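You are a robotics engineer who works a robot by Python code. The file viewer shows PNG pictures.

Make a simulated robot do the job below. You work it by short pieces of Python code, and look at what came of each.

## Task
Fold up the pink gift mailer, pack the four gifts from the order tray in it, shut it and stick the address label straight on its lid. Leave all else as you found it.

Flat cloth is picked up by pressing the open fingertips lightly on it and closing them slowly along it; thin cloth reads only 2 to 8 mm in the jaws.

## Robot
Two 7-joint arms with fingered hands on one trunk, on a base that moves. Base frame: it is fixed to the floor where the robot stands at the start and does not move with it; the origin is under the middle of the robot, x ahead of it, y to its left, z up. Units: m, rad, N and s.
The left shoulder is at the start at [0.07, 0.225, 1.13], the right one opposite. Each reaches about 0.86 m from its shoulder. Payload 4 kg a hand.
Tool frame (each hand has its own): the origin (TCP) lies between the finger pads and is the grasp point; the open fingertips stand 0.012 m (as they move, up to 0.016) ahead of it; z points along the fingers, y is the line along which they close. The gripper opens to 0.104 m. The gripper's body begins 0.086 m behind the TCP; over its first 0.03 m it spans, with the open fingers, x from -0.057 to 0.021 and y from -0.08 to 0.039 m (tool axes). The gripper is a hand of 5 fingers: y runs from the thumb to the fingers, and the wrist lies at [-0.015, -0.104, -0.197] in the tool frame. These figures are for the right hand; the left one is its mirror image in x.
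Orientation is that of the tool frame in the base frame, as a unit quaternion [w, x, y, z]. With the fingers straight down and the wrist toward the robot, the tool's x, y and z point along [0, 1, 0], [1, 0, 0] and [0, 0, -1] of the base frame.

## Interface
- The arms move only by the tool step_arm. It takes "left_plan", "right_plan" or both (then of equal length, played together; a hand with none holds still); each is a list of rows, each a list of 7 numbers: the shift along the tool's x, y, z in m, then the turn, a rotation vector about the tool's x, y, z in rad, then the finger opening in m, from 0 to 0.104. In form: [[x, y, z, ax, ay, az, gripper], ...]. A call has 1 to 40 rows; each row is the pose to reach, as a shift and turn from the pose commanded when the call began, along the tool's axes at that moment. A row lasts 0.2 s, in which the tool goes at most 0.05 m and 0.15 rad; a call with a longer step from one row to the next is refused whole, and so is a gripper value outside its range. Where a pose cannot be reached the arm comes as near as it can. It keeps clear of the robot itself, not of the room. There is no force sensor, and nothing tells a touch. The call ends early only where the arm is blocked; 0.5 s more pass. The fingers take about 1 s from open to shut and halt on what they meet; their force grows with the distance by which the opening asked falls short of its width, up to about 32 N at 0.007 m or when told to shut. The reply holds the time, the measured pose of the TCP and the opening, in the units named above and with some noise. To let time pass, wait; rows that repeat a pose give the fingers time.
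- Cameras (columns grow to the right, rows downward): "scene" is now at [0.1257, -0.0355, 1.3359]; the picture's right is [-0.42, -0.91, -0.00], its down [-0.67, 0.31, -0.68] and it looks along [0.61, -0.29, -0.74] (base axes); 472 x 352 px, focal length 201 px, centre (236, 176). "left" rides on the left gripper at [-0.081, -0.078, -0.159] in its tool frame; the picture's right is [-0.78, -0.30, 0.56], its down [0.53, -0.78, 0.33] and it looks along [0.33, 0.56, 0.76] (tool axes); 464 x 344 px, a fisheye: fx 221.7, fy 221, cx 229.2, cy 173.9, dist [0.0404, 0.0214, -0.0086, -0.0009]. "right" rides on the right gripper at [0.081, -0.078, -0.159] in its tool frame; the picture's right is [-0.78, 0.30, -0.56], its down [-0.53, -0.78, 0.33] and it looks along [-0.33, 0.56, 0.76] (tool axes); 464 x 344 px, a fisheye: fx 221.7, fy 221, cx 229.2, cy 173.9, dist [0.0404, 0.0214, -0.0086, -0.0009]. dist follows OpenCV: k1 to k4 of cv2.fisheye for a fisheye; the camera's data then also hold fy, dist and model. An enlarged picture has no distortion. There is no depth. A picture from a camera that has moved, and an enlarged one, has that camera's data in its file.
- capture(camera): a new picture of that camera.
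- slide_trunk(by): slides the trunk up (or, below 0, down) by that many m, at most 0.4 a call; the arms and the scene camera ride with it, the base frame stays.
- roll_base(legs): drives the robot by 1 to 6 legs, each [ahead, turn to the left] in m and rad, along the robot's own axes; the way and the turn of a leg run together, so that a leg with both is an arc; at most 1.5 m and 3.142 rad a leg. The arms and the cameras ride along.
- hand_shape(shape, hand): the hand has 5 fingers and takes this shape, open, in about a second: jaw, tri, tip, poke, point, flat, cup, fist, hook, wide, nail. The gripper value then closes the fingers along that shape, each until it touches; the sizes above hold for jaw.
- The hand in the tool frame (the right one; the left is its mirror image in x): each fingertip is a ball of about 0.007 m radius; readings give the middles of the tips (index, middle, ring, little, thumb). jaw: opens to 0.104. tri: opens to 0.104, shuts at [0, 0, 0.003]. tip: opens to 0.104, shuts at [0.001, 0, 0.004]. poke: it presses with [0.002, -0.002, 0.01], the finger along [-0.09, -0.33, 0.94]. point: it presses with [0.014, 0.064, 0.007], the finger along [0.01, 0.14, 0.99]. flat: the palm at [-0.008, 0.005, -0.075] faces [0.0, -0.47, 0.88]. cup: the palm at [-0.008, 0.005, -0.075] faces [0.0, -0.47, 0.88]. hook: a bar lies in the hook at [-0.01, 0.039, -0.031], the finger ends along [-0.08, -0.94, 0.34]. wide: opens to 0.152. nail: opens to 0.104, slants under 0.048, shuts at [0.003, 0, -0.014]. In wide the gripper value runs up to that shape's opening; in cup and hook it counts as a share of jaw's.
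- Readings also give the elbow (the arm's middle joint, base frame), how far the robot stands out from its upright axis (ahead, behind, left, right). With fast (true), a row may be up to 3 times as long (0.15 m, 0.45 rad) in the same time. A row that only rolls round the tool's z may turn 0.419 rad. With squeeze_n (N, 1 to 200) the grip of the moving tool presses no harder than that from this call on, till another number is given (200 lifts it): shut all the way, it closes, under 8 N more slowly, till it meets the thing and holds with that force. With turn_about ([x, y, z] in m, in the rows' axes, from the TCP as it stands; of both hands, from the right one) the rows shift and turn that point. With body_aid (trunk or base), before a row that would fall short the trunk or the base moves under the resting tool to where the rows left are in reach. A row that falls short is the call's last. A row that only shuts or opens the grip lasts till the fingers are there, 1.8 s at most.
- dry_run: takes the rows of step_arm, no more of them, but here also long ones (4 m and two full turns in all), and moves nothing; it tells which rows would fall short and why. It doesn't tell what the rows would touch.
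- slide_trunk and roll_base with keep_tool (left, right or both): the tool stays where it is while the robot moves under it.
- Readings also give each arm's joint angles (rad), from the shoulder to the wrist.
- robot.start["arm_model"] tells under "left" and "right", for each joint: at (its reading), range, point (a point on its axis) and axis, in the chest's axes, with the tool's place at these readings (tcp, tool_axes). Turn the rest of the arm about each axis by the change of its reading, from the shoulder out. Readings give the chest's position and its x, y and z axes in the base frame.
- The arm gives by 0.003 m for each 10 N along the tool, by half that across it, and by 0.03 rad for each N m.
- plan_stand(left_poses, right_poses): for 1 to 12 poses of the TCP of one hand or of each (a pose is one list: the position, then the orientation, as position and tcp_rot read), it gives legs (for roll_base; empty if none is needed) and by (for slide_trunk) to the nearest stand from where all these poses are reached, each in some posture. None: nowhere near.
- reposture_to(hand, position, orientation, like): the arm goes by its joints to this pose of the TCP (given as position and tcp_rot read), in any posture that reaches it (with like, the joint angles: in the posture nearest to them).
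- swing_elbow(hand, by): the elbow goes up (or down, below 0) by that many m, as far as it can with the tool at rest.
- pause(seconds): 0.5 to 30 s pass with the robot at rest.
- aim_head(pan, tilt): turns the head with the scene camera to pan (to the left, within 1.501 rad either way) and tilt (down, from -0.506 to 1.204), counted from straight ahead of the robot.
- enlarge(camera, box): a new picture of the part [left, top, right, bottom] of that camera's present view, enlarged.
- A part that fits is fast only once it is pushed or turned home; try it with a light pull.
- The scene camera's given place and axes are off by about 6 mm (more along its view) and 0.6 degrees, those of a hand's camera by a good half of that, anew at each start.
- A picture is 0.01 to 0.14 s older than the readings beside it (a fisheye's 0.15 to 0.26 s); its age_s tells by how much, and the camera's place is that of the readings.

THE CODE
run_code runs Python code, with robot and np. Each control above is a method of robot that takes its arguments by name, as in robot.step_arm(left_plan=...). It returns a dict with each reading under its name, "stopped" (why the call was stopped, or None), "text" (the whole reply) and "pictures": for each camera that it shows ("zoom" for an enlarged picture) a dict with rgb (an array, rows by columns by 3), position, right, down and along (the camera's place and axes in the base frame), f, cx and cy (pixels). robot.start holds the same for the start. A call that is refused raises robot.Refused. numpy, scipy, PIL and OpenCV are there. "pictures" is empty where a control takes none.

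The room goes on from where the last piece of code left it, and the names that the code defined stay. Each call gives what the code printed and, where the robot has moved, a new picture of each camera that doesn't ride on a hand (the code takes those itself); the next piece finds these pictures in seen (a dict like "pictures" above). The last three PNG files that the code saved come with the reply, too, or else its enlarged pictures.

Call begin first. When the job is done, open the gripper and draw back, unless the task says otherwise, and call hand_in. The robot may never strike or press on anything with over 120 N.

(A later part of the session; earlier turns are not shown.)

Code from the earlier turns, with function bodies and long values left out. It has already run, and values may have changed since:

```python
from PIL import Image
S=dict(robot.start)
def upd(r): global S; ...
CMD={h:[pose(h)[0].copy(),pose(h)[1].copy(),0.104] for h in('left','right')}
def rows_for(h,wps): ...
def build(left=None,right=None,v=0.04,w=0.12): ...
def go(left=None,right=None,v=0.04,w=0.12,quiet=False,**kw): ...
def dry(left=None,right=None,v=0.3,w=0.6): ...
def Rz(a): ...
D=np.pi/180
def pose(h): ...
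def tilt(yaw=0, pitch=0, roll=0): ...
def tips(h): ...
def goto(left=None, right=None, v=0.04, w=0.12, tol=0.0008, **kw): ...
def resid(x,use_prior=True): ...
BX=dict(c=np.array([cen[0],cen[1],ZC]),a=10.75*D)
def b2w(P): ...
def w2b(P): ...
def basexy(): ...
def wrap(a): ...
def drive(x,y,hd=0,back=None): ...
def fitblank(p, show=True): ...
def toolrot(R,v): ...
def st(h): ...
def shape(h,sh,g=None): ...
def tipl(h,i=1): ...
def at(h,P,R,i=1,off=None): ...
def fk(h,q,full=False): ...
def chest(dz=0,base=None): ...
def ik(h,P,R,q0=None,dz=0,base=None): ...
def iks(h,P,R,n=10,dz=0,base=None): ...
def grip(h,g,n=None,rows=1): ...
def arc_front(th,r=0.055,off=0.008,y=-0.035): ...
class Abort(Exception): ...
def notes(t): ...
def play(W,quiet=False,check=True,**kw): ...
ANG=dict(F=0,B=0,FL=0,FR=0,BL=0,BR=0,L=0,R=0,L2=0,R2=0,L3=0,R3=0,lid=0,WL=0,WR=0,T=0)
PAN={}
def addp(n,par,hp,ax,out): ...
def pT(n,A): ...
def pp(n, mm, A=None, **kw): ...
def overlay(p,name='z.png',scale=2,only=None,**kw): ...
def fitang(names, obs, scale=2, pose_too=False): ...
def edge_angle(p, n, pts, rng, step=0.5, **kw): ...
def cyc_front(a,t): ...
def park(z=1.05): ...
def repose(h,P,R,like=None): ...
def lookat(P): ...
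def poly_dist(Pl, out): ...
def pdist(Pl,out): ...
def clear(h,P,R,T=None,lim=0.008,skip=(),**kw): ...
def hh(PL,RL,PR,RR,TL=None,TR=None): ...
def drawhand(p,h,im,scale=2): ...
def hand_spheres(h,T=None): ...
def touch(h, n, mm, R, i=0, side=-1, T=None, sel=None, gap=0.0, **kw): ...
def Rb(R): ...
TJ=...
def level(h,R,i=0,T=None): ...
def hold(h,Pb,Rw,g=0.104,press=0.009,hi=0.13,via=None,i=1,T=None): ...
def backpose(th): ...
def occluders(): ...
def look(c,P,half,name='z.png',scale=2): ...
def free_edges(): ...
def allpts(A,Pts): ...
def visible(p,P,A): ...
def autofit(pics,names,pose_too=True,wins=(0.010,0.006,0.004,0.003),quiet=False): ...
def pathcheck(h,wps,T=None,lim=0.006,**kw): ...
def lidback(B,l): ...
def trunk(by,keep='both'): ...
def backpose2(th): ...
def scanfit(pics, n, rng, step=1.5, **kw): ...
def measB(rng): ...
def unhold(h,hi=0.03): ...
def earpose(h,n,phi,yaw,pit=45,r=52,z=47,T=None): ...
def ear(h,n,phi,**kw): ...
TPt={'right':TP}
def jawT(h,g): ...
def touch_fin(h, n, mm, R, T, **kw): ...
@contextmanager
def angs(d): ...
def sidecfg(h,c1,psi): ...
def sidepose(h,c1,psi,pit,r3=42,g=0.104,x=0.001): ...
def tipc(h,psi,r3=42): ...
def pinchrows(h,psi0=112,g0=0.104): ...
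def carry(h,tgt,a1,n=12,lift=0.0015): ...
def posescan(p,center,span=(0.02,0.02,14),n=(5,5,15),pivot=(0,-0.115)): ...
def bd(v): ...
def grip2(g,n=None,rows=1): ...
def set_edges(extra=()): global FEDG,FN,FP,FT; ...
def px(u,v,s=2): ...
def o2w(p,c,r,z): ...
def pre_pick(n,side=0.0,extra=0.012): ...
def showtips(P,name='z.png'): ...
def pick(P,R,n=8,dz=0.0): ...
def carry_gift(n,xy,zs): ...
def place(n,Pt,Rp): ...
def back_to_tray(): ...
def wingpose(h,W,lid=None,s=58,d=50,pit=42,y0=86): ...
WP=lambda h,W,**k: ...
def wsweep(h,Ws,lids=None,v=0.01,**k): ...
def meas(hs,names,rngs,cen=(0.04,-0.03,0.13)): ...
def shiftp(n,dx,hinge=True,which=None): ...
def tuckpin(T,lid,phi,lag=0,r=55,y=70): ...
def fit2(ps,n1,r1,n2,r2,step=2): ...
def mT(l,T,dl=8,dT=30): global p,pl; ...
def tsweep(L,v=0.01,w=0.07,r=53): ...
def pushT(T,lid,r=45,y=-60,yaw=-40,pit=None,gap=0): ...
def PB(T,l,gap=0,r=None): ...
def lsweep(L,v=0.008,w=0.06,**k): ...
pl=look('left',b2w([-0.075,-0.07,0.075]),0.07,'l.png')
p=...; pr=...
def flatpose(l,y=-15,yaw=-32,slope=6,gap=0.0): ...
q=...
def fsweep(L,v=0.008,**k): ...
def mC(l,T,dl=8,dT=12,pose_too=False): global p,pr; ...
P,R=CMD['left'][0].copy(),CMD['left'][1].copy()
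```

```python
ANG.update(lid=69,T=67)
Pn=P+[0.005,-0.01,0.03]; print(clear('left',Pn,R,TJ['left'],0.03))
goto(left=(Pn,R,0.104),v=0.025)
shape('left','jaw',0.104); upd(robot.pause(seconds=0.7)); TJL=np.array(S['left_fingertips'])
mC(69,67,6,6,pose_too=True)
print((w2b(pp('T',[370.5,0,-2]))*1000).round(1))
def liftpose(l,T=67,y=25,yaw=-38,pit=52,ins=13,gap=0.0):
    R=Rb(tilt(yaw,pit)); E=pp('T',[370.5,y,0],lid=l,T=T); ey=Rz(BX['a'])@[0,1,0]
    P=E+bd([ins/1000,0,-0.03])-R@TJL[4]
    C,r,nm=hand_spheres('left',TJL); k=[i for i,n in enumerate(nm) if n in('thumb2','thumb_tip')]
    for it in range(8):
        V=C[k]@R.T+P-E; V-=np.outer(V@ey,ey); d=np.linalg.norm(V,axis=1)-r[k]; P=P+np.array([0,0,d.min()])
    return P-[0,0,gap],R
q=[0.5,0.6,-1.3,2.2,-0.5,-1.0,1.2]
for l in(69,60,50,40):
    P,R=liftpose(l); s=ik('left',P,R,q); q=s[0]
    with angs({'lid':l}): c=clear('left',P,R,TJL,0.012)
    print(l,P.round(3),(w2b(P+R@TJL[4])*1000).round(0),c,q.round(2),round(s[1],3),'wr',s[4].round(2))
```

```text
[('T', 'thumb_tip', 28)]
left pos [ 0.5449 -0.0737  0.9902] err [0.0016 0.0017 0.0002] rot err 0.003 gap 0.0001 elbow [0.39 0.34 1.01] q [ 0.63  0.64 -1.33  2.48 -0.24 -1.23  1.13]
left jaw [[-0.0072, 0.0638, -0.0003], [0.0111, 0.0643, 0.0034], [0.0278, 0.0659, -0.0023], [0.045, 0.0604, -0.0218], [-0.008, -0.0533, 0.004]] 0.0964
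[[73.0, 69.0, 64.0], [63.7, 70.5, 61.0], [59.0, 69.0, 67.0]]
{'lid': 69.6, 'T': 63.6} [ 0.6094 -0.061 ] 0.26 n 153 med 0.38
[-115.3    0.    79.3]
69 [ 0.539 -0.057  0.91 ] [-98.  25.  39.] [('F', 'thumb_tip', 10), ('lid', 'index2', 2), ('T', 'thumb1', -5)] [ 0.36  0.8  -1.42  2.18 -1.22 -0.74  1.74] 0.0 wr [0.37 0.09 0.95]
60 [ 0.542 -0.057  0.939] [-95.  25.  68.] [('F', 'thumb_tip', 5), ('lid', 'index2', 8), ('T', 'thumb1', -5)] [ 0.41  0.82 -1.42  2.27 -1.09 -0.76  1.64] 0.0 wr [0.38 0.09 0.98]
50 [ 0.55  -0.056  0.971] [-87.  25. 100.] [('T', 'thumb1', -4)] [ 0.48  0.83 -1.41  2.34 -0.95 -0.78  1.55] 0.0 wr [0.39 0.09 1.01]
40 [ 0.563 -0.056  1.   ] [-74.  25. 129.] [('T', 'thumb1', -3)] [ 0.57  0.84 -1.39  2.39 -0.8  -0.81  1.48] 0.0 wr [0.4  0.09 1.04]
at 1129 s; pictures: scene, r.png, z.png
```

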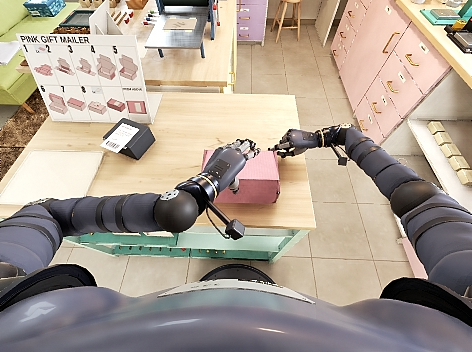

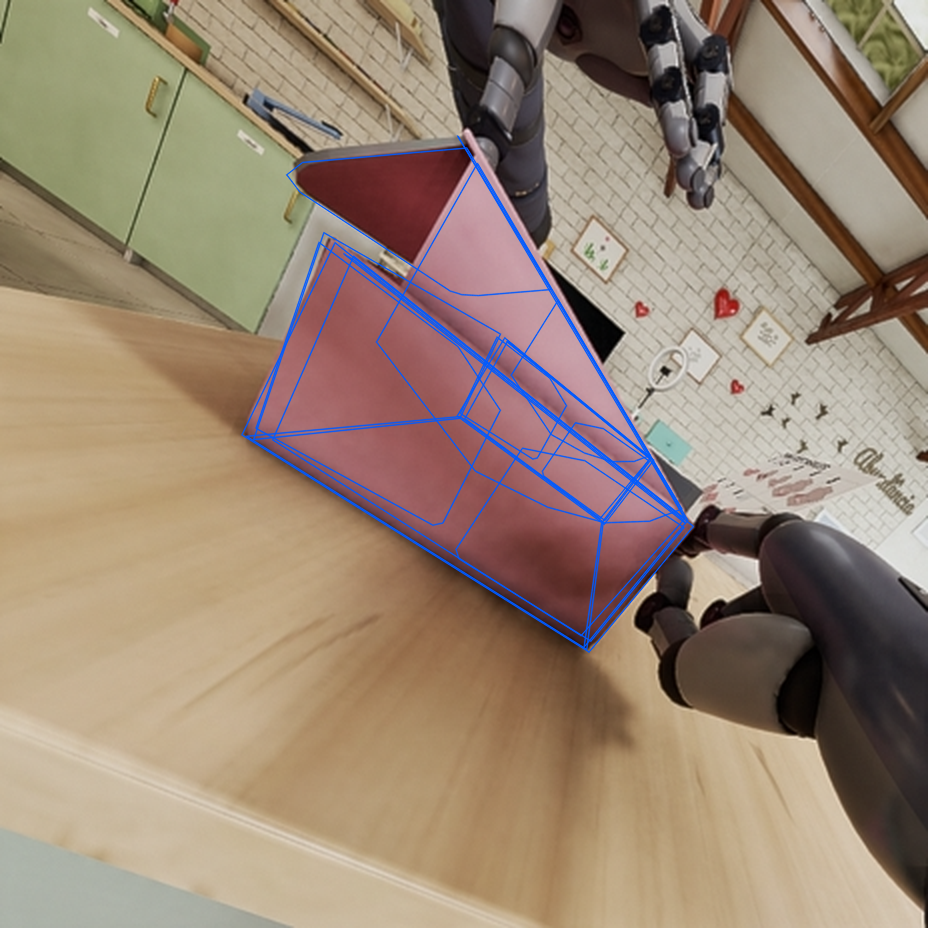

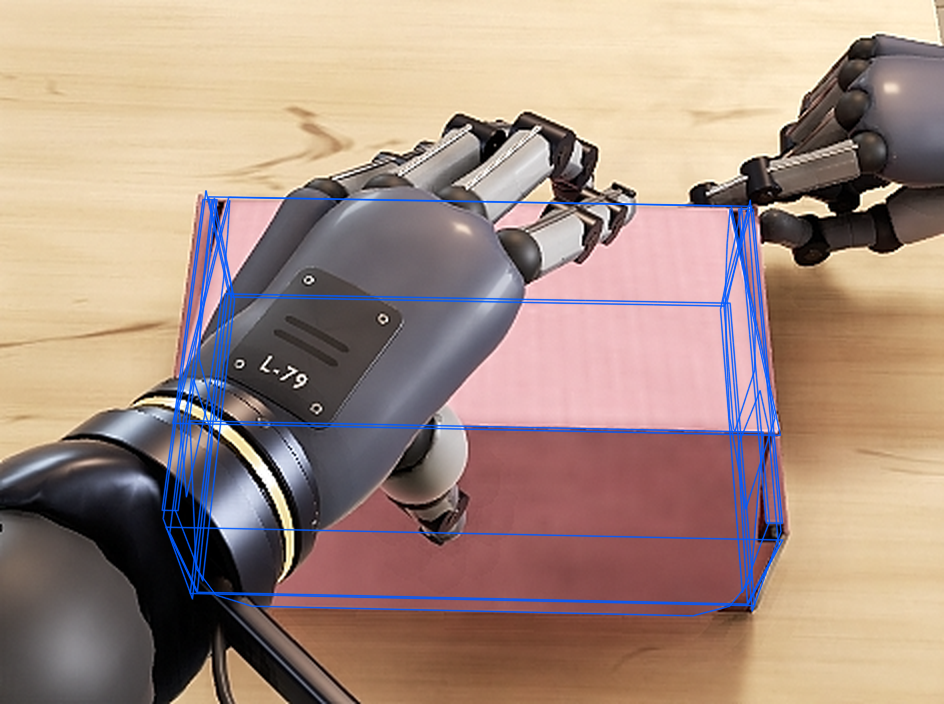

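```python
ANG.update(lid=69,T=66)
def liftpose(l,T=66,y=15,yaw=-40,pit=72,ins=11,gap=0.0,g=0.06):
    TJL=jawT('left',g)
    R=Rb(tilt(yaw,pit)); E=pp('T',[369.5,y,0],lid=l,T=T); ey=Rz(BX['a'])@[0,1,0]
    P=E+bd([ins/1000,0,-0.03])-R@TJL[4]
    C,r,nm=hand_spheres('left',TJL); k=[i for i,n in enumerate(nm) if n in('thumb1','thumb2','thumb_tip')]
    for it in range(12):
        V=C[k]@R.T+P-E; V-=np.outer(V@ey,ey); d=np.linalg.norm(V,axis=1)-r[k]; P=P+np.array([0,0,d.min()])
    return P-[0,0,gap],R
for g,pit in((0.06,68),(0.06,76),(0.05,68)):
  q=[0.5,0.6,-1.3,2.2,-0.5,-1.0,1.2]; TJL=jawT('left',g)
  for l in(69,60,50,40):
    P,R=liftpose(l,pit=pit,g=g); s=ik('left',P,R,q); q=s[0]
    with angs({'lid':l}): c=clear('left',P,R,TJL,0.014)
    print(g,pit,l,P.round(3),(w2b(P+R@TJL[4])*1000).round(0),c,q.round(2),round(s[1],3),'wr',s[4].round(2))
```

```text
0.06 68 69 [ 0.518 -0.054  0.921] [-100.   15.   63.] [('F', 'thumb_tip', 10), ('lid', 'ring_tip', -2), ('T', 'ring_tip', -2)] [ 0.56  0.79 -1.78  2.05 -1.69 -1.06  2.16] 0.0 wr [0.36 0.1  0.9 ]
0.06 68 60 [ 0.521 -0.054  0.95 ] [-97.  15.  92.] [('lid', 'ring_tip', 7), ('T', 'thumb2', -1)] [ 0.59  0.82 -1.76  2.14 -1.62 -1.03  2.1 ] 0.0 wr [0.36 0.1  0.93]
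0.06 68 50 [ 0.529 -0.054  0.982] [-89.  15. 124.] [('T', 'thumb2', -1)] [ 0.63  0.85 -1.73  2.23 -1.53 -0.99  2.03] 0.0 wr [0.37 0.1  0.96]
0.06 68 40 [ 0.543 -0.054  1.011] [-75.  15. 153.] [('T', 'thumb2', -1)] [ 0.68  0.86 -1.69  2.29 -1.42 -0.95  1.98] 0.0 wr [0.38 0.1  0.99]
0.06 76 69 [ 0.514 -0.051  0.925] [-100.   15.   66.] [('F', 'thumb_tip', 10), ('lid', 'ring_tip', 5), ('T', 'thumb2', -1)] [ 0.61  0.74 -1.88  1.95 -1.81 -1.23  2.26] 0.0 wr [0.36 0.1  0.87]
0.06 76 60 [ 0.517 -0.051  0.954] [-97.  15.  95.] [('T', 'thumb2', -1)] [ 0.64  0.77 -1.86  2.05 -1.77 -1.19  2.21] 0.0 wr [0.36 0.1  0.9 ]
0.06 76 50 [ 0.525 -0.051  0.985] [-89.  15. 126.] [('T', 'thumb2', -1)] [ 0.68  0.81 -1.83  2.14 -1.7  -1.14  2.16] 0.0 wr [0.37 0.1  0.93]
0.06 76 40 [ 0.539 -0.051  1.015] [-75.  15. 156.] [('T', 'thumb2', -1)] [ 0.73  0.83 -1.8   2.21 -1.62 -1.09  2.12] 0.0 wr [0.38 0.1  0.96]
0.05 68 69 [ 0.517 -0.053  0.918] [-100.   15.   64.] [('F', 'thumb_tip', 10), ('lid', 'ring_tip', -6), ('T', 'ring_tip', -7)] [ 0.56  0.79 -1.79  2.04 -1.69 -1.07  2.17] 0.0 wr [0.36 0.1  0.89]
0.05 68 60 [ 0.519 -0.053  0.947] [-97.  15.  94.] [('lid', 'ring_tip', 2), ('T', 'thumb2', -1)] [ 0.59  0.82 -1.77  2.13 -1.63 -1.04  2.11] 0.0 wr [0.36 0.1  0.92]
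0.05 68 50 [ 0.528 -0.053  0.978] [-89.  15. 125.] [('lid', 'ring_tip', 14), ('T', 'thumb2', -1)] [ 0.63  0.85 -1.74  2.22 -1.54 -1.    2.04] 0.0 wr [0.37 0.1  0.96]
0.05 68 40 [ 0.542 -0.053  1.008] [-75.  15. 155.] [('T', 'thumb2', -1)] [ 0.68  0.87 -1.7   2.29 -1.44 -0.96  1.99] 0.0 wr [0.38 0.1  0.98]
at 1129 s; pictures: none, as the robot has not moved
```

```python
G=0.072; TJL=jawT('left',G)
LP=lambda l,**k: liftpose(l,**{'pit':74,'g':G,'yaw':-48,'y':20,**k})
P,R=LP(69,gap=0.005)
print(clear('left',P,R,TJL,0.014))
back=bd([-0.028,0.012,0])
wl=[(np.array([0.535,-0.04,1.0]),Rb(tilt(-44,52)),0.104),(P+back+[0,0,0.045],R,G),(P+back,R,G),(P,R,G)]
grip('left',G)
wl[0]=(wl[0][0],wl[0][1],G)
pathcheck('left',wl,TJL,lim=0.004)
d=dry(left=wl+[(*LP(l),G) for l in(69,60,50,40)])
```

```text
[('F', 'thumb_tip', 10), ('lid', 'ring_tip', 6), ('T', 'thumb2', 4)]
left gap 0.0734 [[-0.0056, 0.043, 0.0036], [0.0099, 0.0424, 0.0038], [0.027, 0.0437, -0.0003], [0.0416, 0.0423, -0.0111], [-0.0003, -0.0432, 0.0039]]
path 17 rows; [(16, [('T', 'thumb2', 4)])]
every row is in reach
left fingertips at the last pose, as now bent (base frame): [[0.498, -0.237, 1.059], [0.513, -0.23, 1.058], [0.527, -0.221, 1.061], [0.536, -0.204, 1.062], [0.494, -0.213, 0.976]]
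at 1130 s; pictures: scene
```

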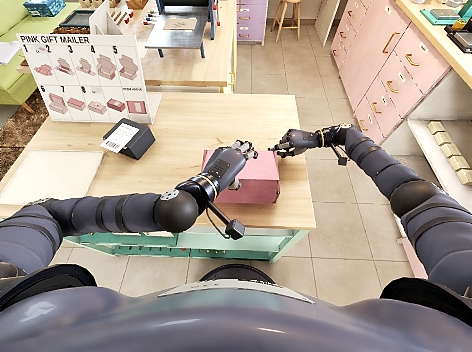

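```python
goto(left=wl[:3],v=0.02)
goto(left=wl[3:],v=0.008)
pr0=look('right',b2w([-0.08,-0.05,0.08]),0.09,'l.png')
go(left=[(*LP(l),G) for l in(69,62,55)],v=0.007,quiet=True); st('left')
mC(56,64,8,9)
```

```text
left pos [ 0.4875 -0.037   0.923 ] err [ 0.     -0.0003  0.0008] rot err 0.005 gap 0.074 elbow [0.26 0.4  1.01] q [ 0.15  0.86 -1.32  1.99 -2.24 -0.86  2.6 ]
left pos [ 0.5145 -0.0482  0.9222] err [-0.001   0.0003 -0.    ] rot err 0.004 gap 0.074 elbow [0.28 0.39 1.  ] q [ 0.2   0.81 -1.3   1.95 -2.21 -0.81  2.61]
left cmd [ 0.5218 -0.0485  0.9723] err [ 2.5841  0.1882 -0.8532] rot [0.    0.004 0.   ] tipz [182.2 181.6 184.  185.7  97.6]
[[92.1, 57.0, 67.0], [81.2, 57.0, 70.0], [75.4, 57.0, 73.0]]
{'lid': 56.7, 'T': 67.3} [ 0.6094 -0.061 ] 0.26 n 180 med 0.45
at 1137 s; pictures: scene, l.png, r.png, z.png
```

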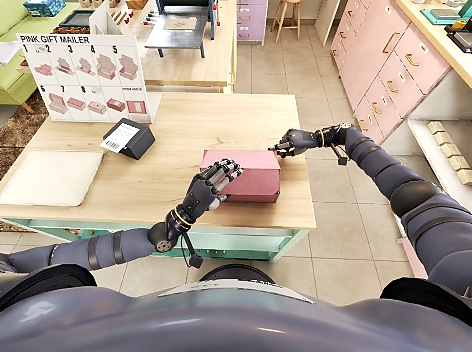

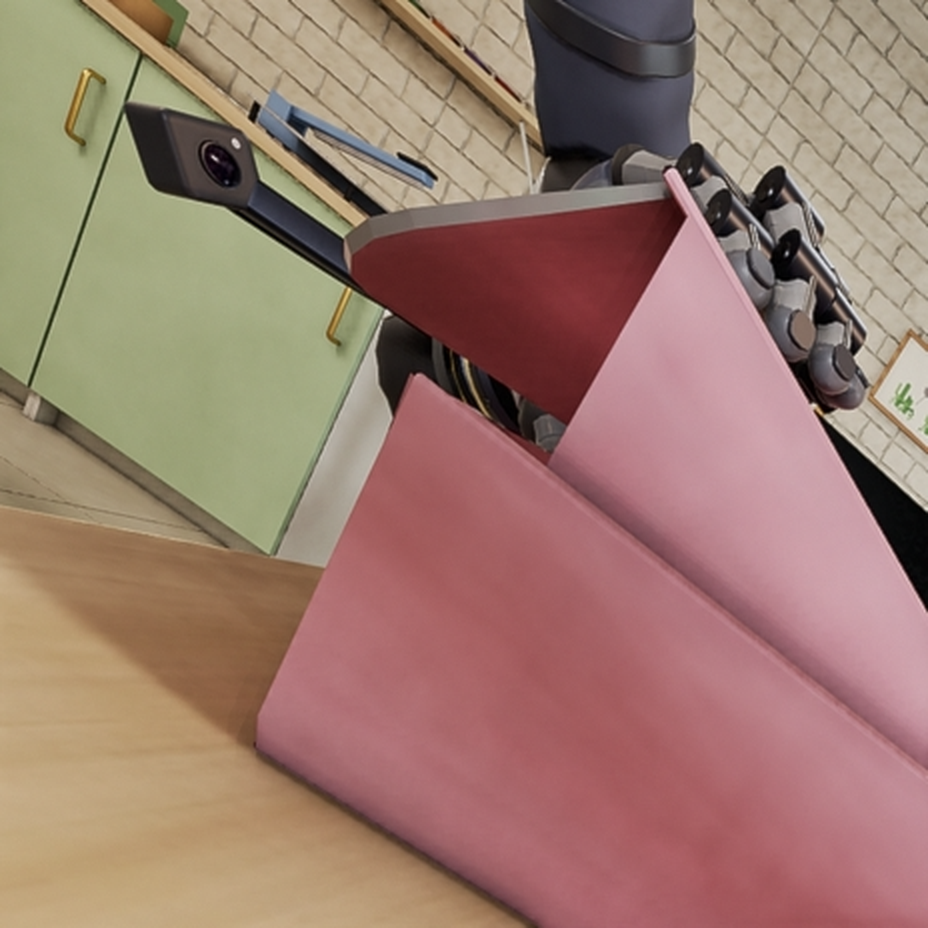

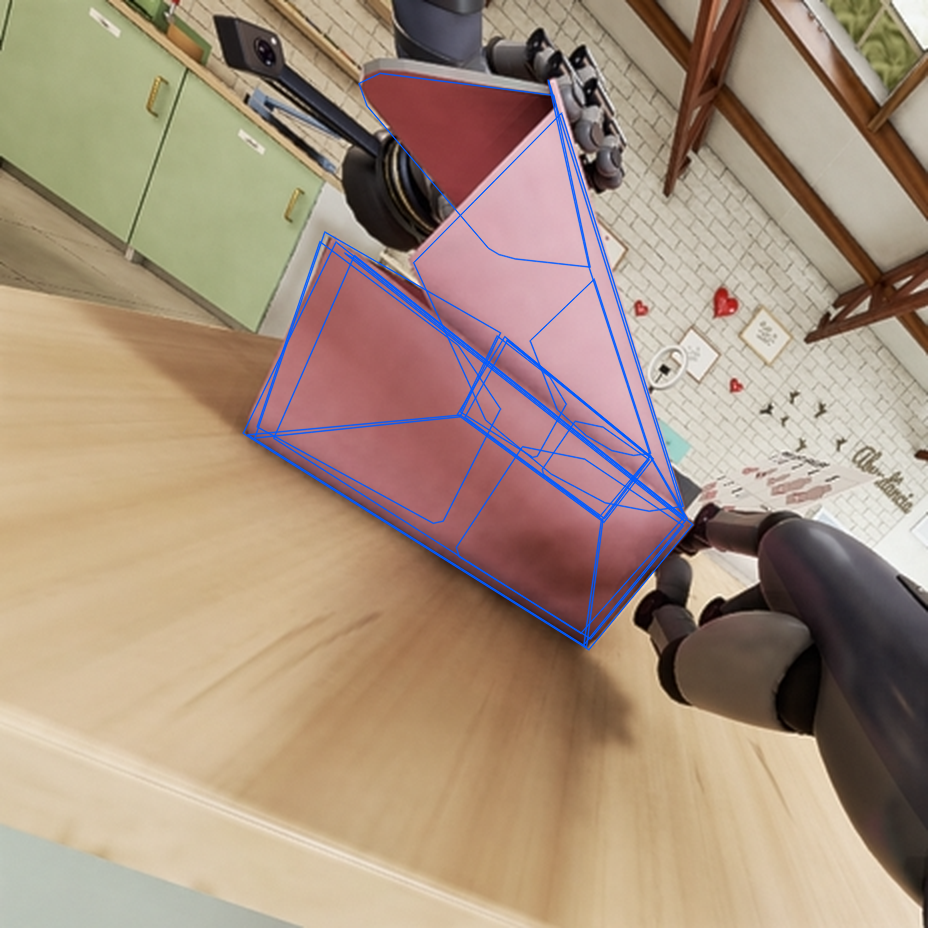

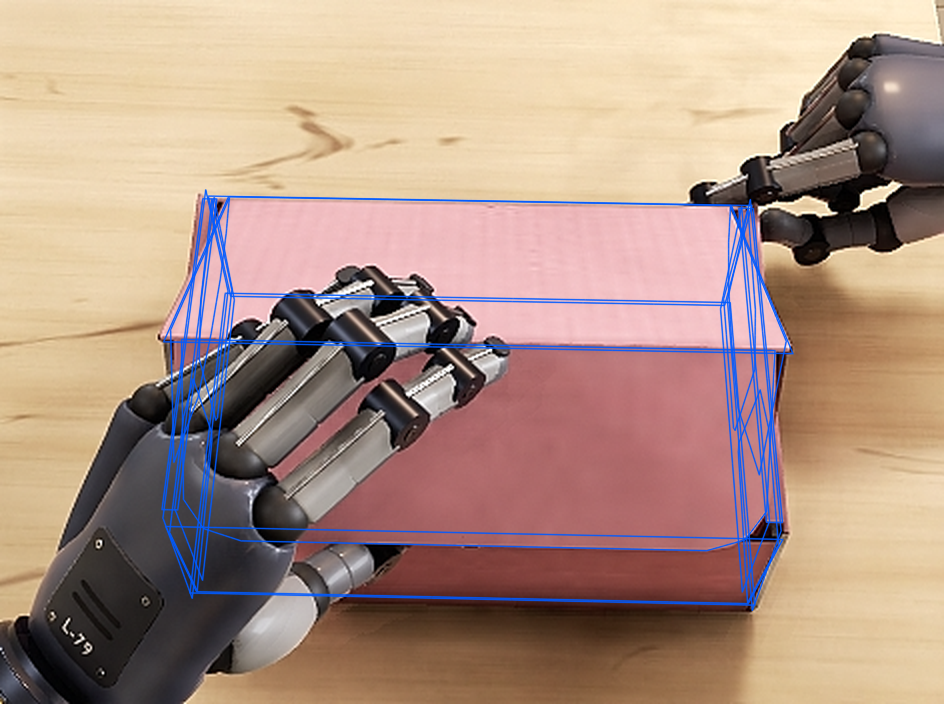

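```python
go(left=[(*LP(l),G) for l in(50,44)],v=0.007,quiet=True); st('left')
upd(robot.pause(seconds=1.0))
mC(46,65,6,6); Image.open('r.png').save('l.png')
go(left=[(*LP(l),G) for l in(50,56,62)],v=0.01,quiet=True)
upd(robot.pause(seconds=1.0))
mC(55,66,9,6)
```

```text
left cmd [ 0.5343 -0.0484  1.0058] err [ 0.2859  0.9899 -0.8647] rot [0.    0.007 0.   ] tipz [215.7 215.1 217.5 219.2 133.2]
[[91.6, 44.5, 68.0], [91.0, 46.0, 62.0], [82.6, 44.5, 71.0]]
{'lid': 45.2, 'T': 65.4} [ 0.6094 -0.061 ] 0.26 n 215 med 0.45
[[92.7, 55.0, 66.0], [82.5, 55.0, 69.0], [76.3, 55.0, 63.0]]
{'lid': 55.3, 'T': 65.6} [ 0.6094 -0.061 ] 0.26 n 186 med 0.45
at 1143 s; pictures: scene, l.png, r.png, z.png
```

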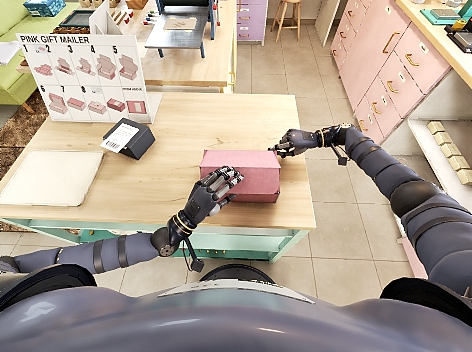

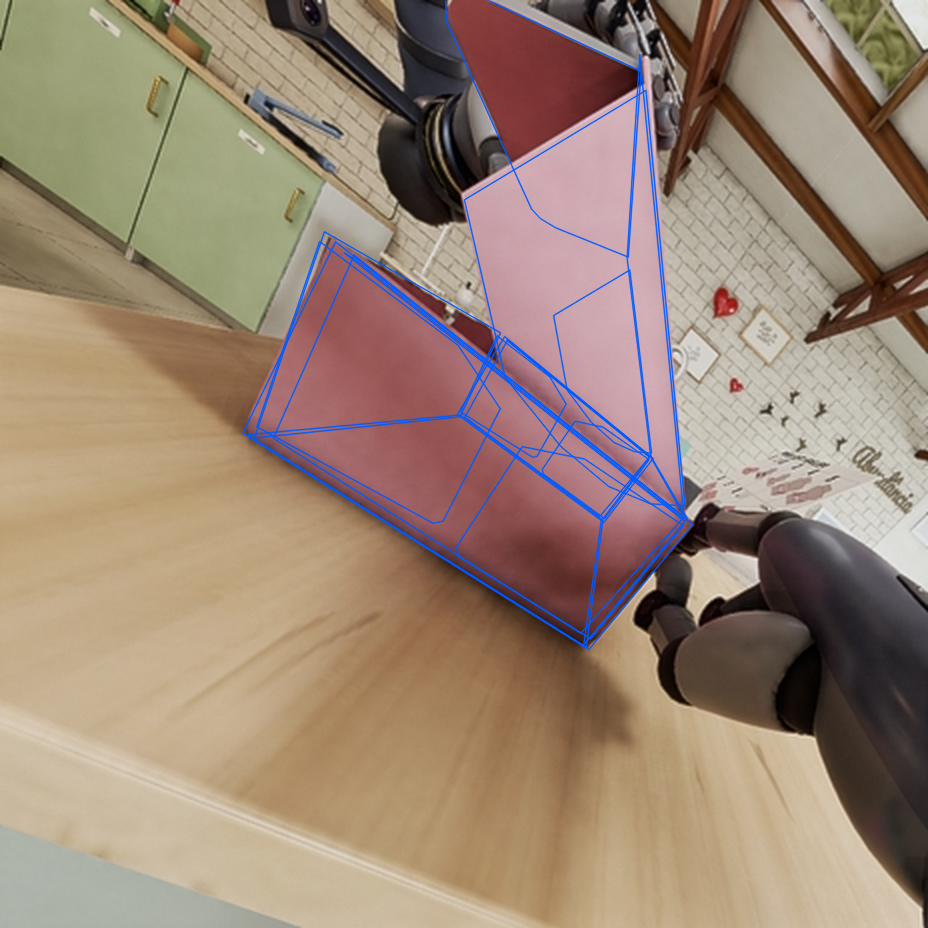

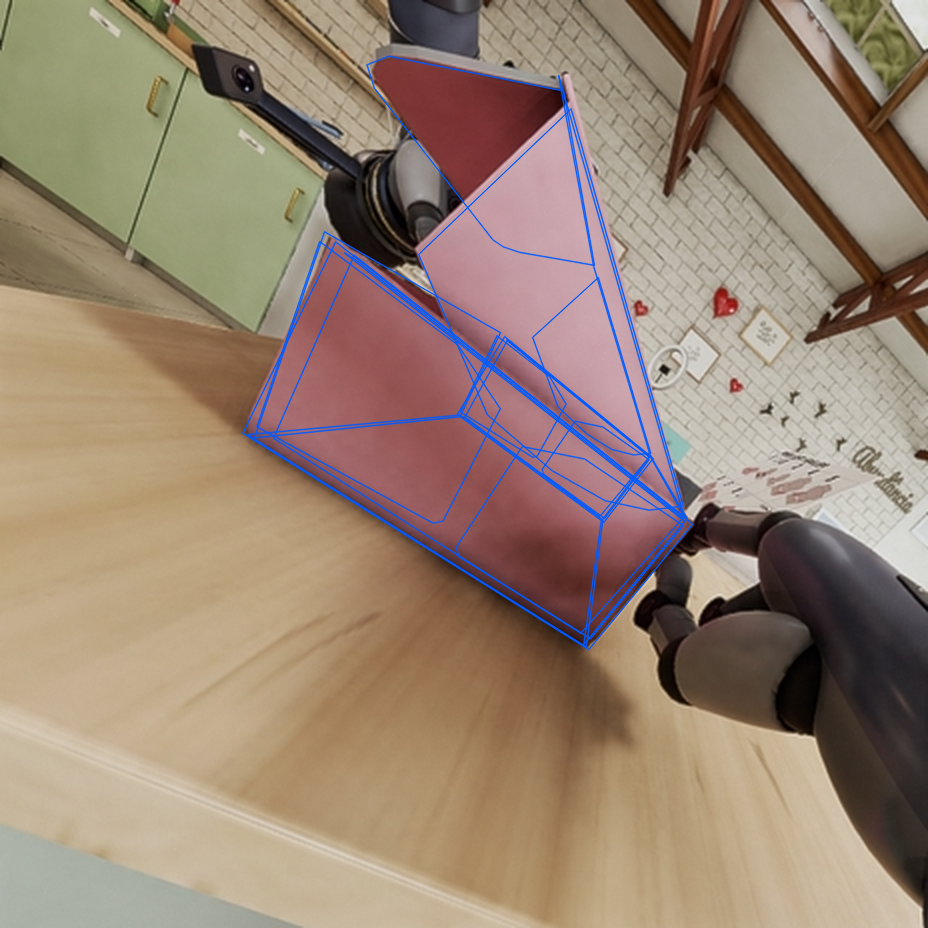

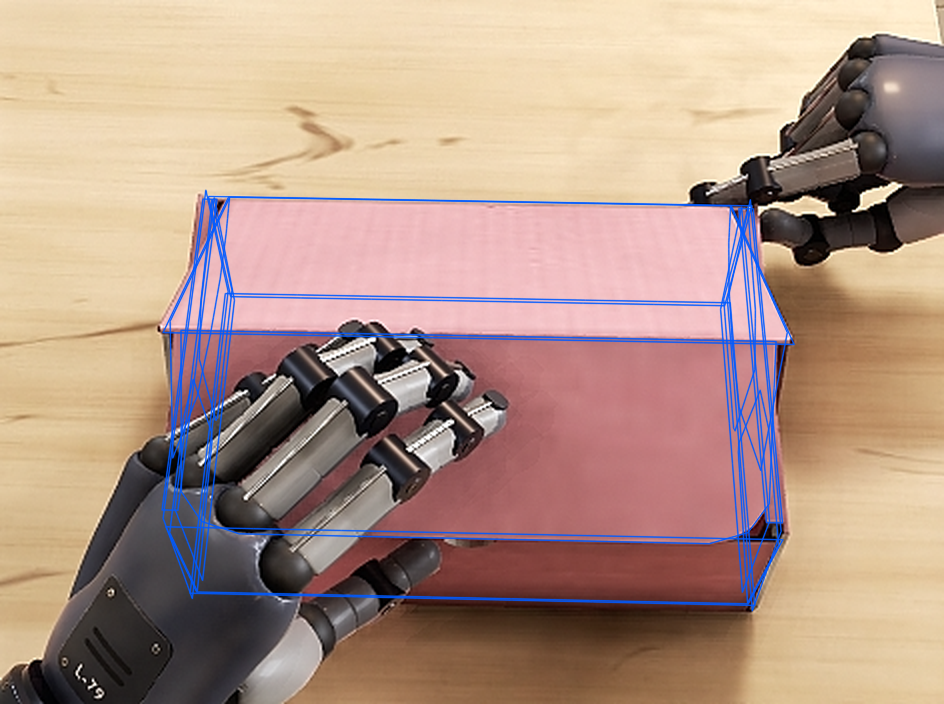

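```python
P,R=CMD['left'][0].copy(),CMD['left'][1].copy()
wl=[(P+bd([-0.03,0.02,0.005]),R,G),(P+bd([-0.035,0.03,0.06]),Rb(tilt(-48,58)),G)]
pathcheck('left',wl,TJL,lim=0.004)
goto(left=wl,v=0.02)
print(clear('left',*pose('left'),TPt['left'],0.03))
shape('left','point',0.0); grip('left',0.0)
mC(55,66,8,6,pose_too=True)
def pushP(T,lid,r=44,y=-68,yaw=-42,pit=None,gap=0):
    a=T+lid
    if pit is None: pit=np.interp(a,[120,165],[42,60])
    R=Rb(tilt(yaw,pit))
    with angs({'T':T,'lid':lid}):
        P,_=touch('left','T',(301.5+r,y),R,0,T=TPt['left'],sel=lambda nm,c:nm=='index_tip',gap=gap); c=clear('left',P,R,TPt['left'],0.01)
    return P,R,c
q=[0.5,0.6,-1.3,2.2,-0.5,-1.0,1.2]
for T,l in((66,55),(78,55),(90,56),(101,57),(102,62),(102,67)):
    P,R,c=pushP(T,l); s=ik('left',P,R,q); q=s[0]
    print(T,l,P.round(3),c,q.round(2),round(s[1],3),'wr',s[4].round(2),(w2b(pp('T',[370,0,-2],T=T,lid=l))*1000).round(0))
```

```text
path 7 rows; clear
left pos [ 0.4826 -0.0194  1.0082] err [ 0.0005 -0.0008 -0.0017] rot err 0.002 gap 0.0727 elbow [0.24 0.44 1.06] q [ 0.03  1.08 -1.03  2.5  -1.41 -0.44  1.91]
[]
left point [[-0.0145, 0.0656, -0.0019], [0.01, -0.0082, -0.0527], [0.0258, -0.0091, -0.0574], [0.0376, -0.0113, -0.0619], [-0.0195, 0.0328, -0.0276]] 0.0002
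left gap 0.0002 [[-0.0144, 0.0622, 0.0003], [0.0098, -0.0066, -0.0571], [0.025, -0.0102, -0.0622], [0.0362, -0.0096, -0.0665], [-0.0183, 0.0313, -0.0273]]
[[79.4, 56.0, 66.0], [77.1, 56.0, 63.0], [71.9, 56.0, 69.0]]
{'lid': 55.6, 'T': 64.5} [ 0.6102 -0.0607] -0.16 n 190 med 0.41
66 55 [ 0.496 -0.087  0.924] [('T', 'ring1', -3)] [ 0.35  0.74 -1.41  2.35 -0.77 -0.78  1.27] 0.0 wr [0.35 0.07 1.  ] [-106.    0.  125.]
78 55 [ 0.503 -0.09   0.911] [('T', 'ring1', -3)] [ 0.28  0.74 -1.38  2.25 -1.   -0.69  1.45] 0.0 wr [0.35 0.07 0.97] [-98.   0. 113.]
90 56 [ 0.511 -0.092  0.898] [('T', 'ring1', -1)] [ 0.26  0.72 -1.37  2.14 -1.29 -0.64  1.7 ] 0.0 wr [0.36 0.07 0.94] [-88.  -0. 101.]
101 57 [ 0.52  -0.095  0.887] [('F', 'ring1', 7), ('T', 'index_tip', 0)] [ 0.28  0.69 -1.41  2.03 -1.53 -0.68  1.95] 0.0 wr [0.37 0.07 0.91] [-76.  -0.  92.]
102 62 [ 0.52  -0.097  0.872] [('F', 'ring1', -4), ('T', 'index_tip', 0)] [ 0.29  0.67 -1.45  1.95 -1.67 -0.73  2.08] 0.0 wr [0.36 0.06 0.88] [-76.   0.  79.]
102 67 [ 0.518 -0.097  0.859] [('F', 'little1', -2), ('T', 'index_tip', 0)] [ 0.29  0.65 -1.47  1.9  -1.72 -0.76  2.14] 0.0 wr [0.36 0.06 0.87] [-76.  -0.  65.]
at 1146 s; pictures: scene, r.png, z.png
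```

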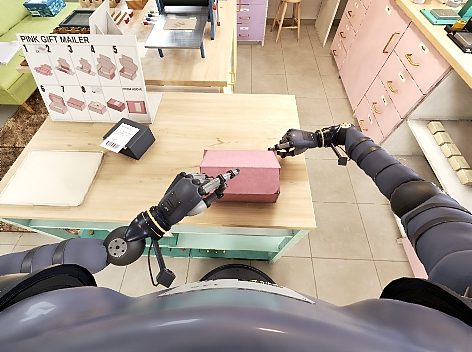

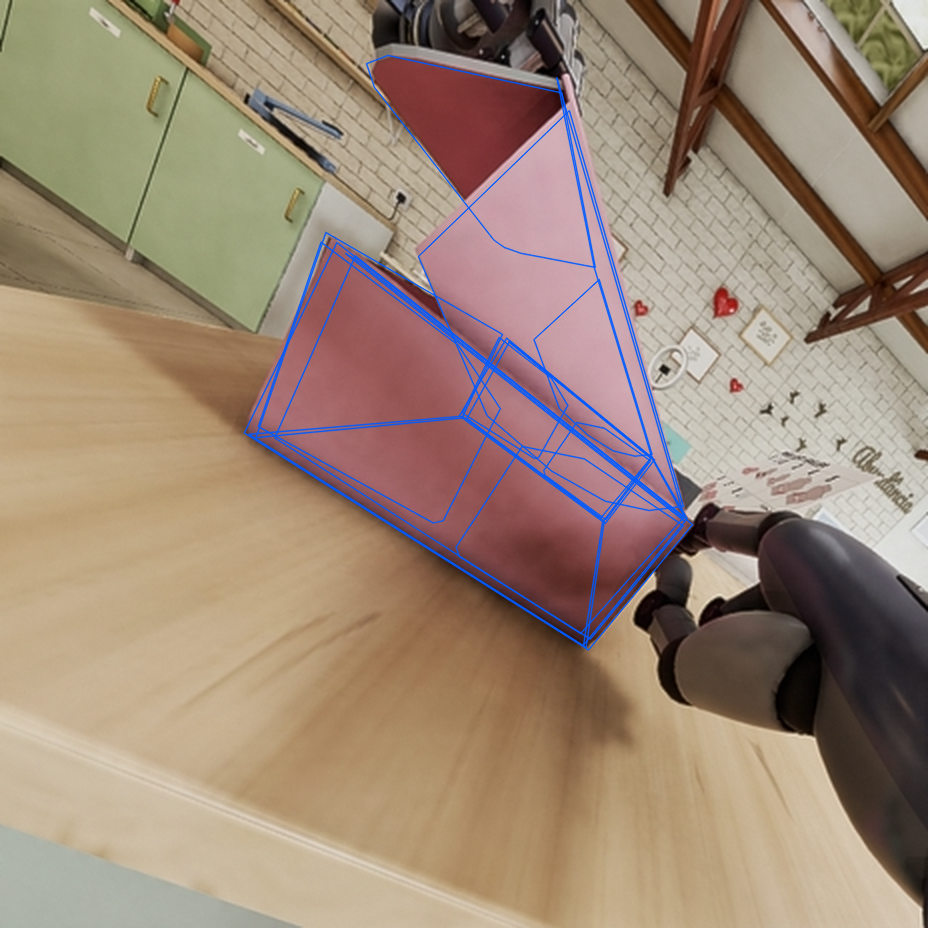

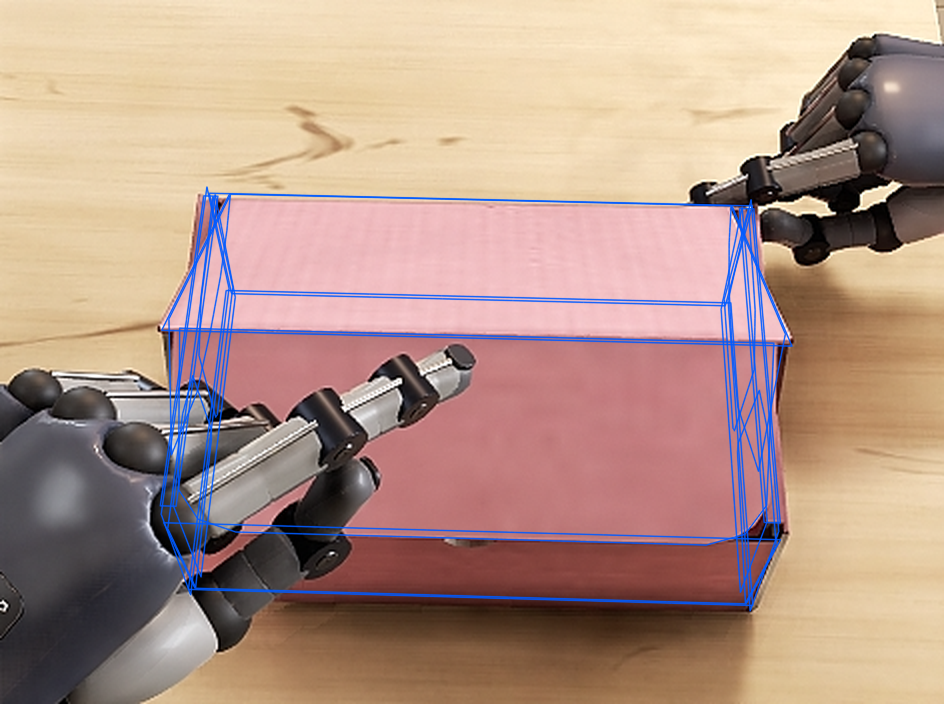

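```python
ANG.update(lid=55.5,T=65.5); BX['c'][:2]=[0.6098,-0.0608]; BX['a']=0.1*D
LST=((66,55.5),(78,55.5),(90,56),(101,57),(102,62),(102,67))
for yaw,p0,p1 in((-28,42,58),(-24,44,55),(-30,46,52)):
    wps=[]; print('--',yaw,p0,p1)
    for T,l in LST:
        P,R,c=pushP(T,l,yaw=yaw,pit=np.interp(T+l,[120,165],[p0,p1])); wps.append((P,R,0.0))
        C,r,nm=hand_spheres('left',TPt['left'])
        with angs({'T':T,'lid':l}):
            k=[i for i,n in enumerate(nm) if not n.startswith('index')]; Cb=w2b(C[k]@R.T+P); dd=[]
            for n in('T','F','lid'):
                Rn,t=pT(n,ANG); d=pdist((Cb-t)@Rn,PAN[n][3])-r[k]; dd.append((n,nm[k[d.argmin()]],round(d.min()*1000)))
        print(T,l,c,min(dd,key=lambda x:x[2]),(P+R@[0.015,-0.104,-0.197]).round(3))
    d=robot.dry_run(left_plan=rows_for('left',build(left=wps,v=0.3,w=0.6)['left'])); print(d['text'].split('\n')[0][:300])
```

```text
-- -28 42 58
66 55.5 [('T', 'index_tip', 0)] ('T', 'ring1', 8) [0.307 0.016 0.997]
78 55.5 [('T', 'index_tip', 0)] ('T', 'ring1', 11) [0.31  0.017 0.969]
90 56 [('T', 'index_tip', 0)] ('T', 'ring1', 14) [0.316 0.017 0.941]
101 57 [('T', 'index_tip', 0)] ('T', 'ring1', 17) [0.323 0.017 0.914]
102 62 [('T', 'index_tip', 0)] ('F', 'ring1', 12) [0.321 0.016 0.891]
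102 67 [('F', 'index_tip', 8), ('T', 'index_tip', 0)] ('F', 'ring1', 14) [0.32  0.016 0.876]
every row is in reach
-- -24 44 55
66 55.5 [('T', 'index_tip', 0)] ('T', 'ring1', 11) [0.297 0.002 0.989]
78 55.5 [('T', 'index_tip', 0)] ('T', 'ring1', 14) [0.301 0.002 0.967]
90 56 [('T', 'index_tip', 0)] ('T', 'ring1', 19) [0.306 0.002 0.945]
101 57 [('T', 'index_tip', 0)] ('T', 'ring1', 23) [0.312 0.002 0.924]
102 62 [('T', 'index_tip', 0)] ('F', 'ring1', 18) [0.31  0.002 0.904]
102 67 [('F', 'index_tip', 8), ('T', 'index_tip', 0)] ('F', 'middle1', 19) [0.309 0.002 0.889]
every row is in reach
-- -30 46 52
66 55.5 [('T', 'index_tip', 0)] ('T', 'ring1', 4) [0.311 0.025 0.98 ]
78 55.5 [('T', 'index_tip', 0)] ('T', 'ring1', 8) [0.315 0.025 0.965]
90 56 [('T', 'index_tip', 0)] ('T', 'ring1', 13) [0.321 0.025 0.949]
101 57 [('T', 'index_tip', 0)] ('T', 'ring1', 18) [0.327 0.025 0.934]
102 62 [('T', 'index_tip', 0)] ('F', 'ring1', 13) [0.325 0.025 0.917]
102 67 [('F', 'index_tip', 8), ('T', 'index_tip', 0)] ('F', 'ring1', 14) [0.323 0.025 0.903]
every row is in reach
at 1146 s; pictures: scene
```

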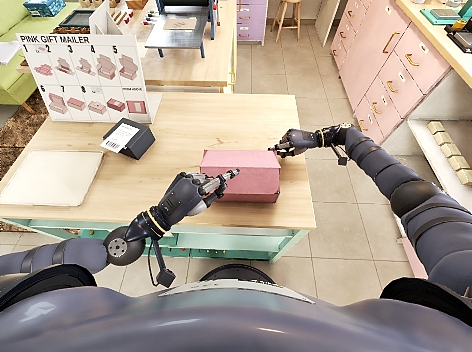

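```python
def PP(T,l,gap=0,dr=0):
    a=T+l
    return pushP(T,l,r=np.interp(a,[120,165],[45,41])+dr,y=-72,yaw=-28,pit=np.interp(a,[120,165],[42,58]),gap=gap)[:2]
P,R=PP(65.5,55.5,gap=0.004)
wl=[(P+[0.0,0.01,0.04],R,0.0),(P,R,0.0)]
pathcheck('left',wl,TPt['left'],lim=0.003)
goto(left=wl,v=0.02)
def psweep(L,v=0.006,**k): go(left=[(*PP(T,l,**k),0.0) for T,l in L],v=v,w=0.06,quiet=True); st('left')
psweep([(68,55.5),(78,55.5),(90,56),(101,56.5)])
mC(57,98,6,9)
print('tip',(w2b(pp('T',[370,-80,-2]))*1000).round(1),'finger',(w2b(tips('left'))[0]*1000).round(1))
pl=look('left',b2w([-0.075,-0.07,0.085]),0.07,None); overlay(pl,'l.png',only=['T','F'])
```

```text
path 9 rows; clear
Traceback (most recent call last):
  File "code163", line 8, in <module>
    goto(left=wl,v=0.02)
    ~~~~^^^^^^^^^^^^^^^^
  File "code12", line 8, in goto
    ok=go(left,right,v,w,quiet=True,**kw)
  File "code4", line 48, in go
    return play(build(left,right,v,w),quiet,**kw)
  File "code31", line 11, in play
    if 'every row is in reach' not in d['text']: raise Abort('DRY: '+str(notes(d['text'])))
                                                 ^^^^^^^^^^^^^^^^^^^^^^^^^^^^^^^^^^^^^^^^^^
Abort: DRY: ['left hand would fall short: row 2, 3, 4, 5, 6, 7, 8 (row 2: joint 4 at its end (1 is at the shoulder); short by 0.007 m and 0.052 rad; another posture of the arm reaches the last pose; with body_aid the robot looks for a place from which the rows are in reach)']
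at 1146 s; pictures: scene
```

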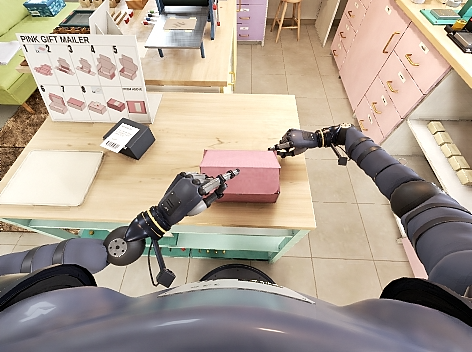

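```python
wl=[(np.array([0.485,-0.095,0.975]),Rb(tilt(-43,57)),0.0),(P+[-0.003,0,0.014],Rb(tilt(-30,45)),0.0),(P,R,0.0)]
assert pathcheck('left',wl,TPt['left'],lim=0.003)
goto(left=wl,v=0.02)
def psweep(L,v=0.006,**k): go(left=[(*PP(T,l,**k),0.0) for T,l in L],v=v,w=0.06,quiet=True); st('left')
psweep([(68,55.5),(78,55.5),(90,56),(101,56.5)])
mC(57,98,6,9)
print('tip',(w2b(pp('T',[370,-80,-2]))*1000).round(1),'finger',(w2b(tips('left'))[0]*1000).round(1))
pl=look('left',b2w([-0.075,-0.07,0.085]),0.07,None); overlay(pl,'l.png',only=['T','F'])
```

```text
path 11 rows; clear
left pos [ 0.4823 -0.0978  0.9265] err [-0.0004  0.0011  0.0011] rot err 0.006 gap 0.0002 elbow [0.23 0.31 0.94] q [ 0.    0.51 -1.25  2.34 -0.96 -0.96  1.08]
left cmd [ 0.5124 -0.1039  0.8915] err [-2.1302 -0.0438  2.7741] rot [-0.008 -0.008  0.002] tipz [116.6  91.4  91.3  94.2 106.1]
[[83.8, 60.0, 89.0], [81.9, 60.0, 92.0], [78.6, 61.5, 92.0]]
{'lid': 60.2, 'T': 90.5} [ 0.6098 -0.0608] 0.1 n 195 med 0.9
tip [-88.5 -80.   89. ] finger [-76.8 -71.4 123.6]
at 1152 s; pictures: scene, r.png, z.png, l.png
```

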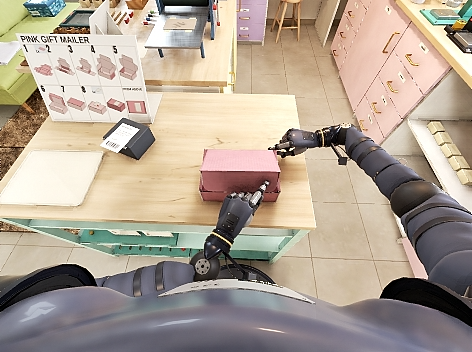

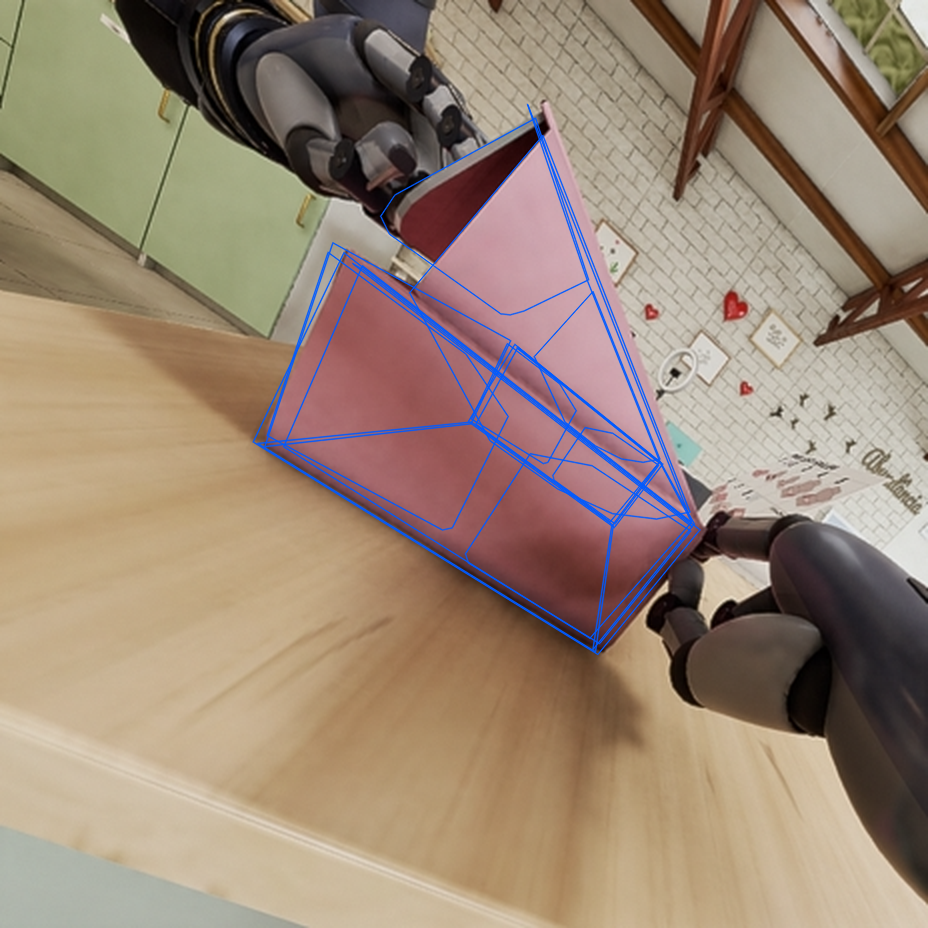

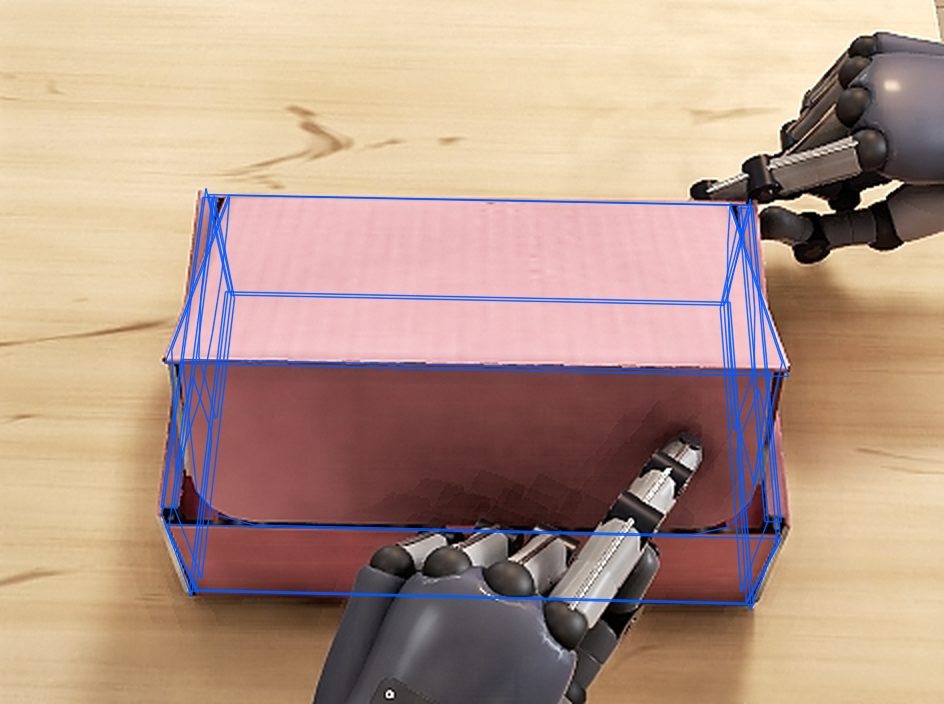

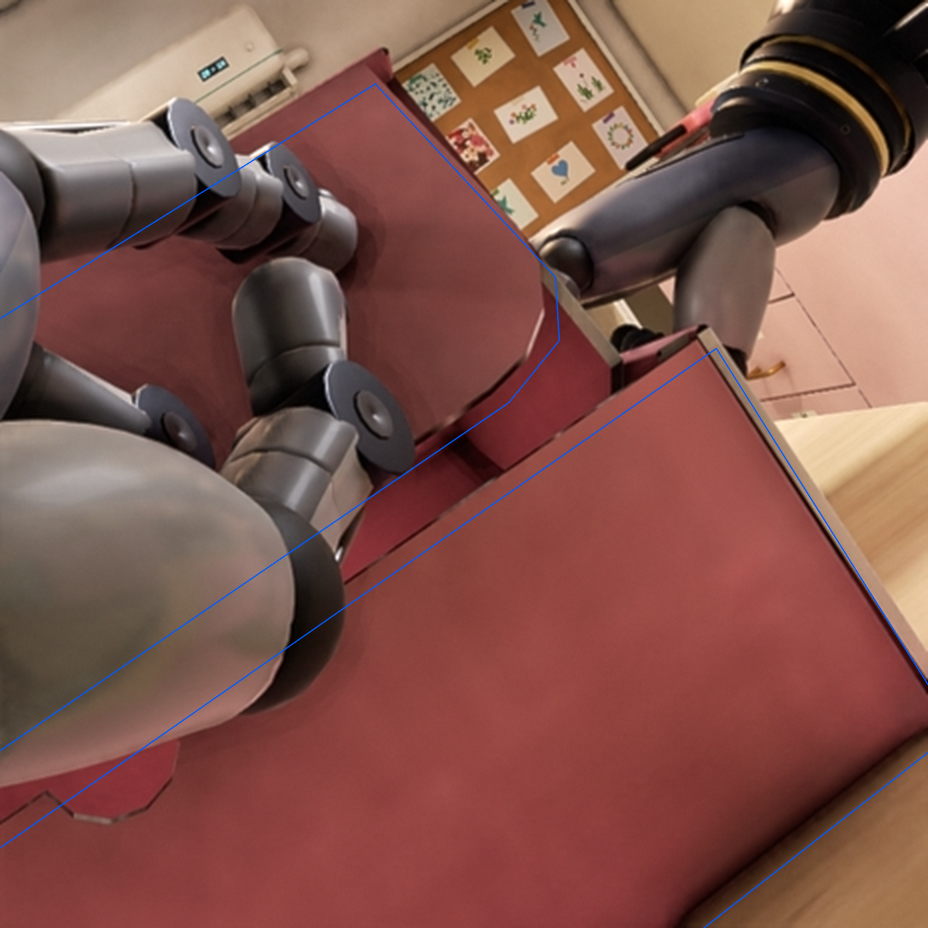

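```python
autofit([pr,p,pl],['lid','T','F'],pose_too=True,wins=(0.007,0.005,0.003,0.002))
overlay(pr,'r.png'); overlay(p,'z.png'); overlay(pl,'l.png',only=['T','F'])
for y in(-80,80): print('tip',(w2b(pp('T',[370,y,-2]))*1000).round(1),'wall',(w2b(pp('F',[-152.5,y,0]))*1000).round(1))
st('right')
```

```text
{'lid': 60.4, 'T': 88.4, 'F': 84.6} [ 0.6121 -0.0609] 0.49 n 234 med 0.64
tip [-90.7 -80.   89.5] wall [-82.2 -80.   75.3]
tip [-90.7  80.   89.5] wall [-82.2  80.   75.3]
right cmd [ 0.7084 -0.1962  0.8376] err [-0.9072 -0.2381  0.2172] rot [0.001 0.001 0.006] tipz [47.  49.5 51.6 54.5 49.1]
at 1152 s; pictures: r.png, z.png, l.png
```

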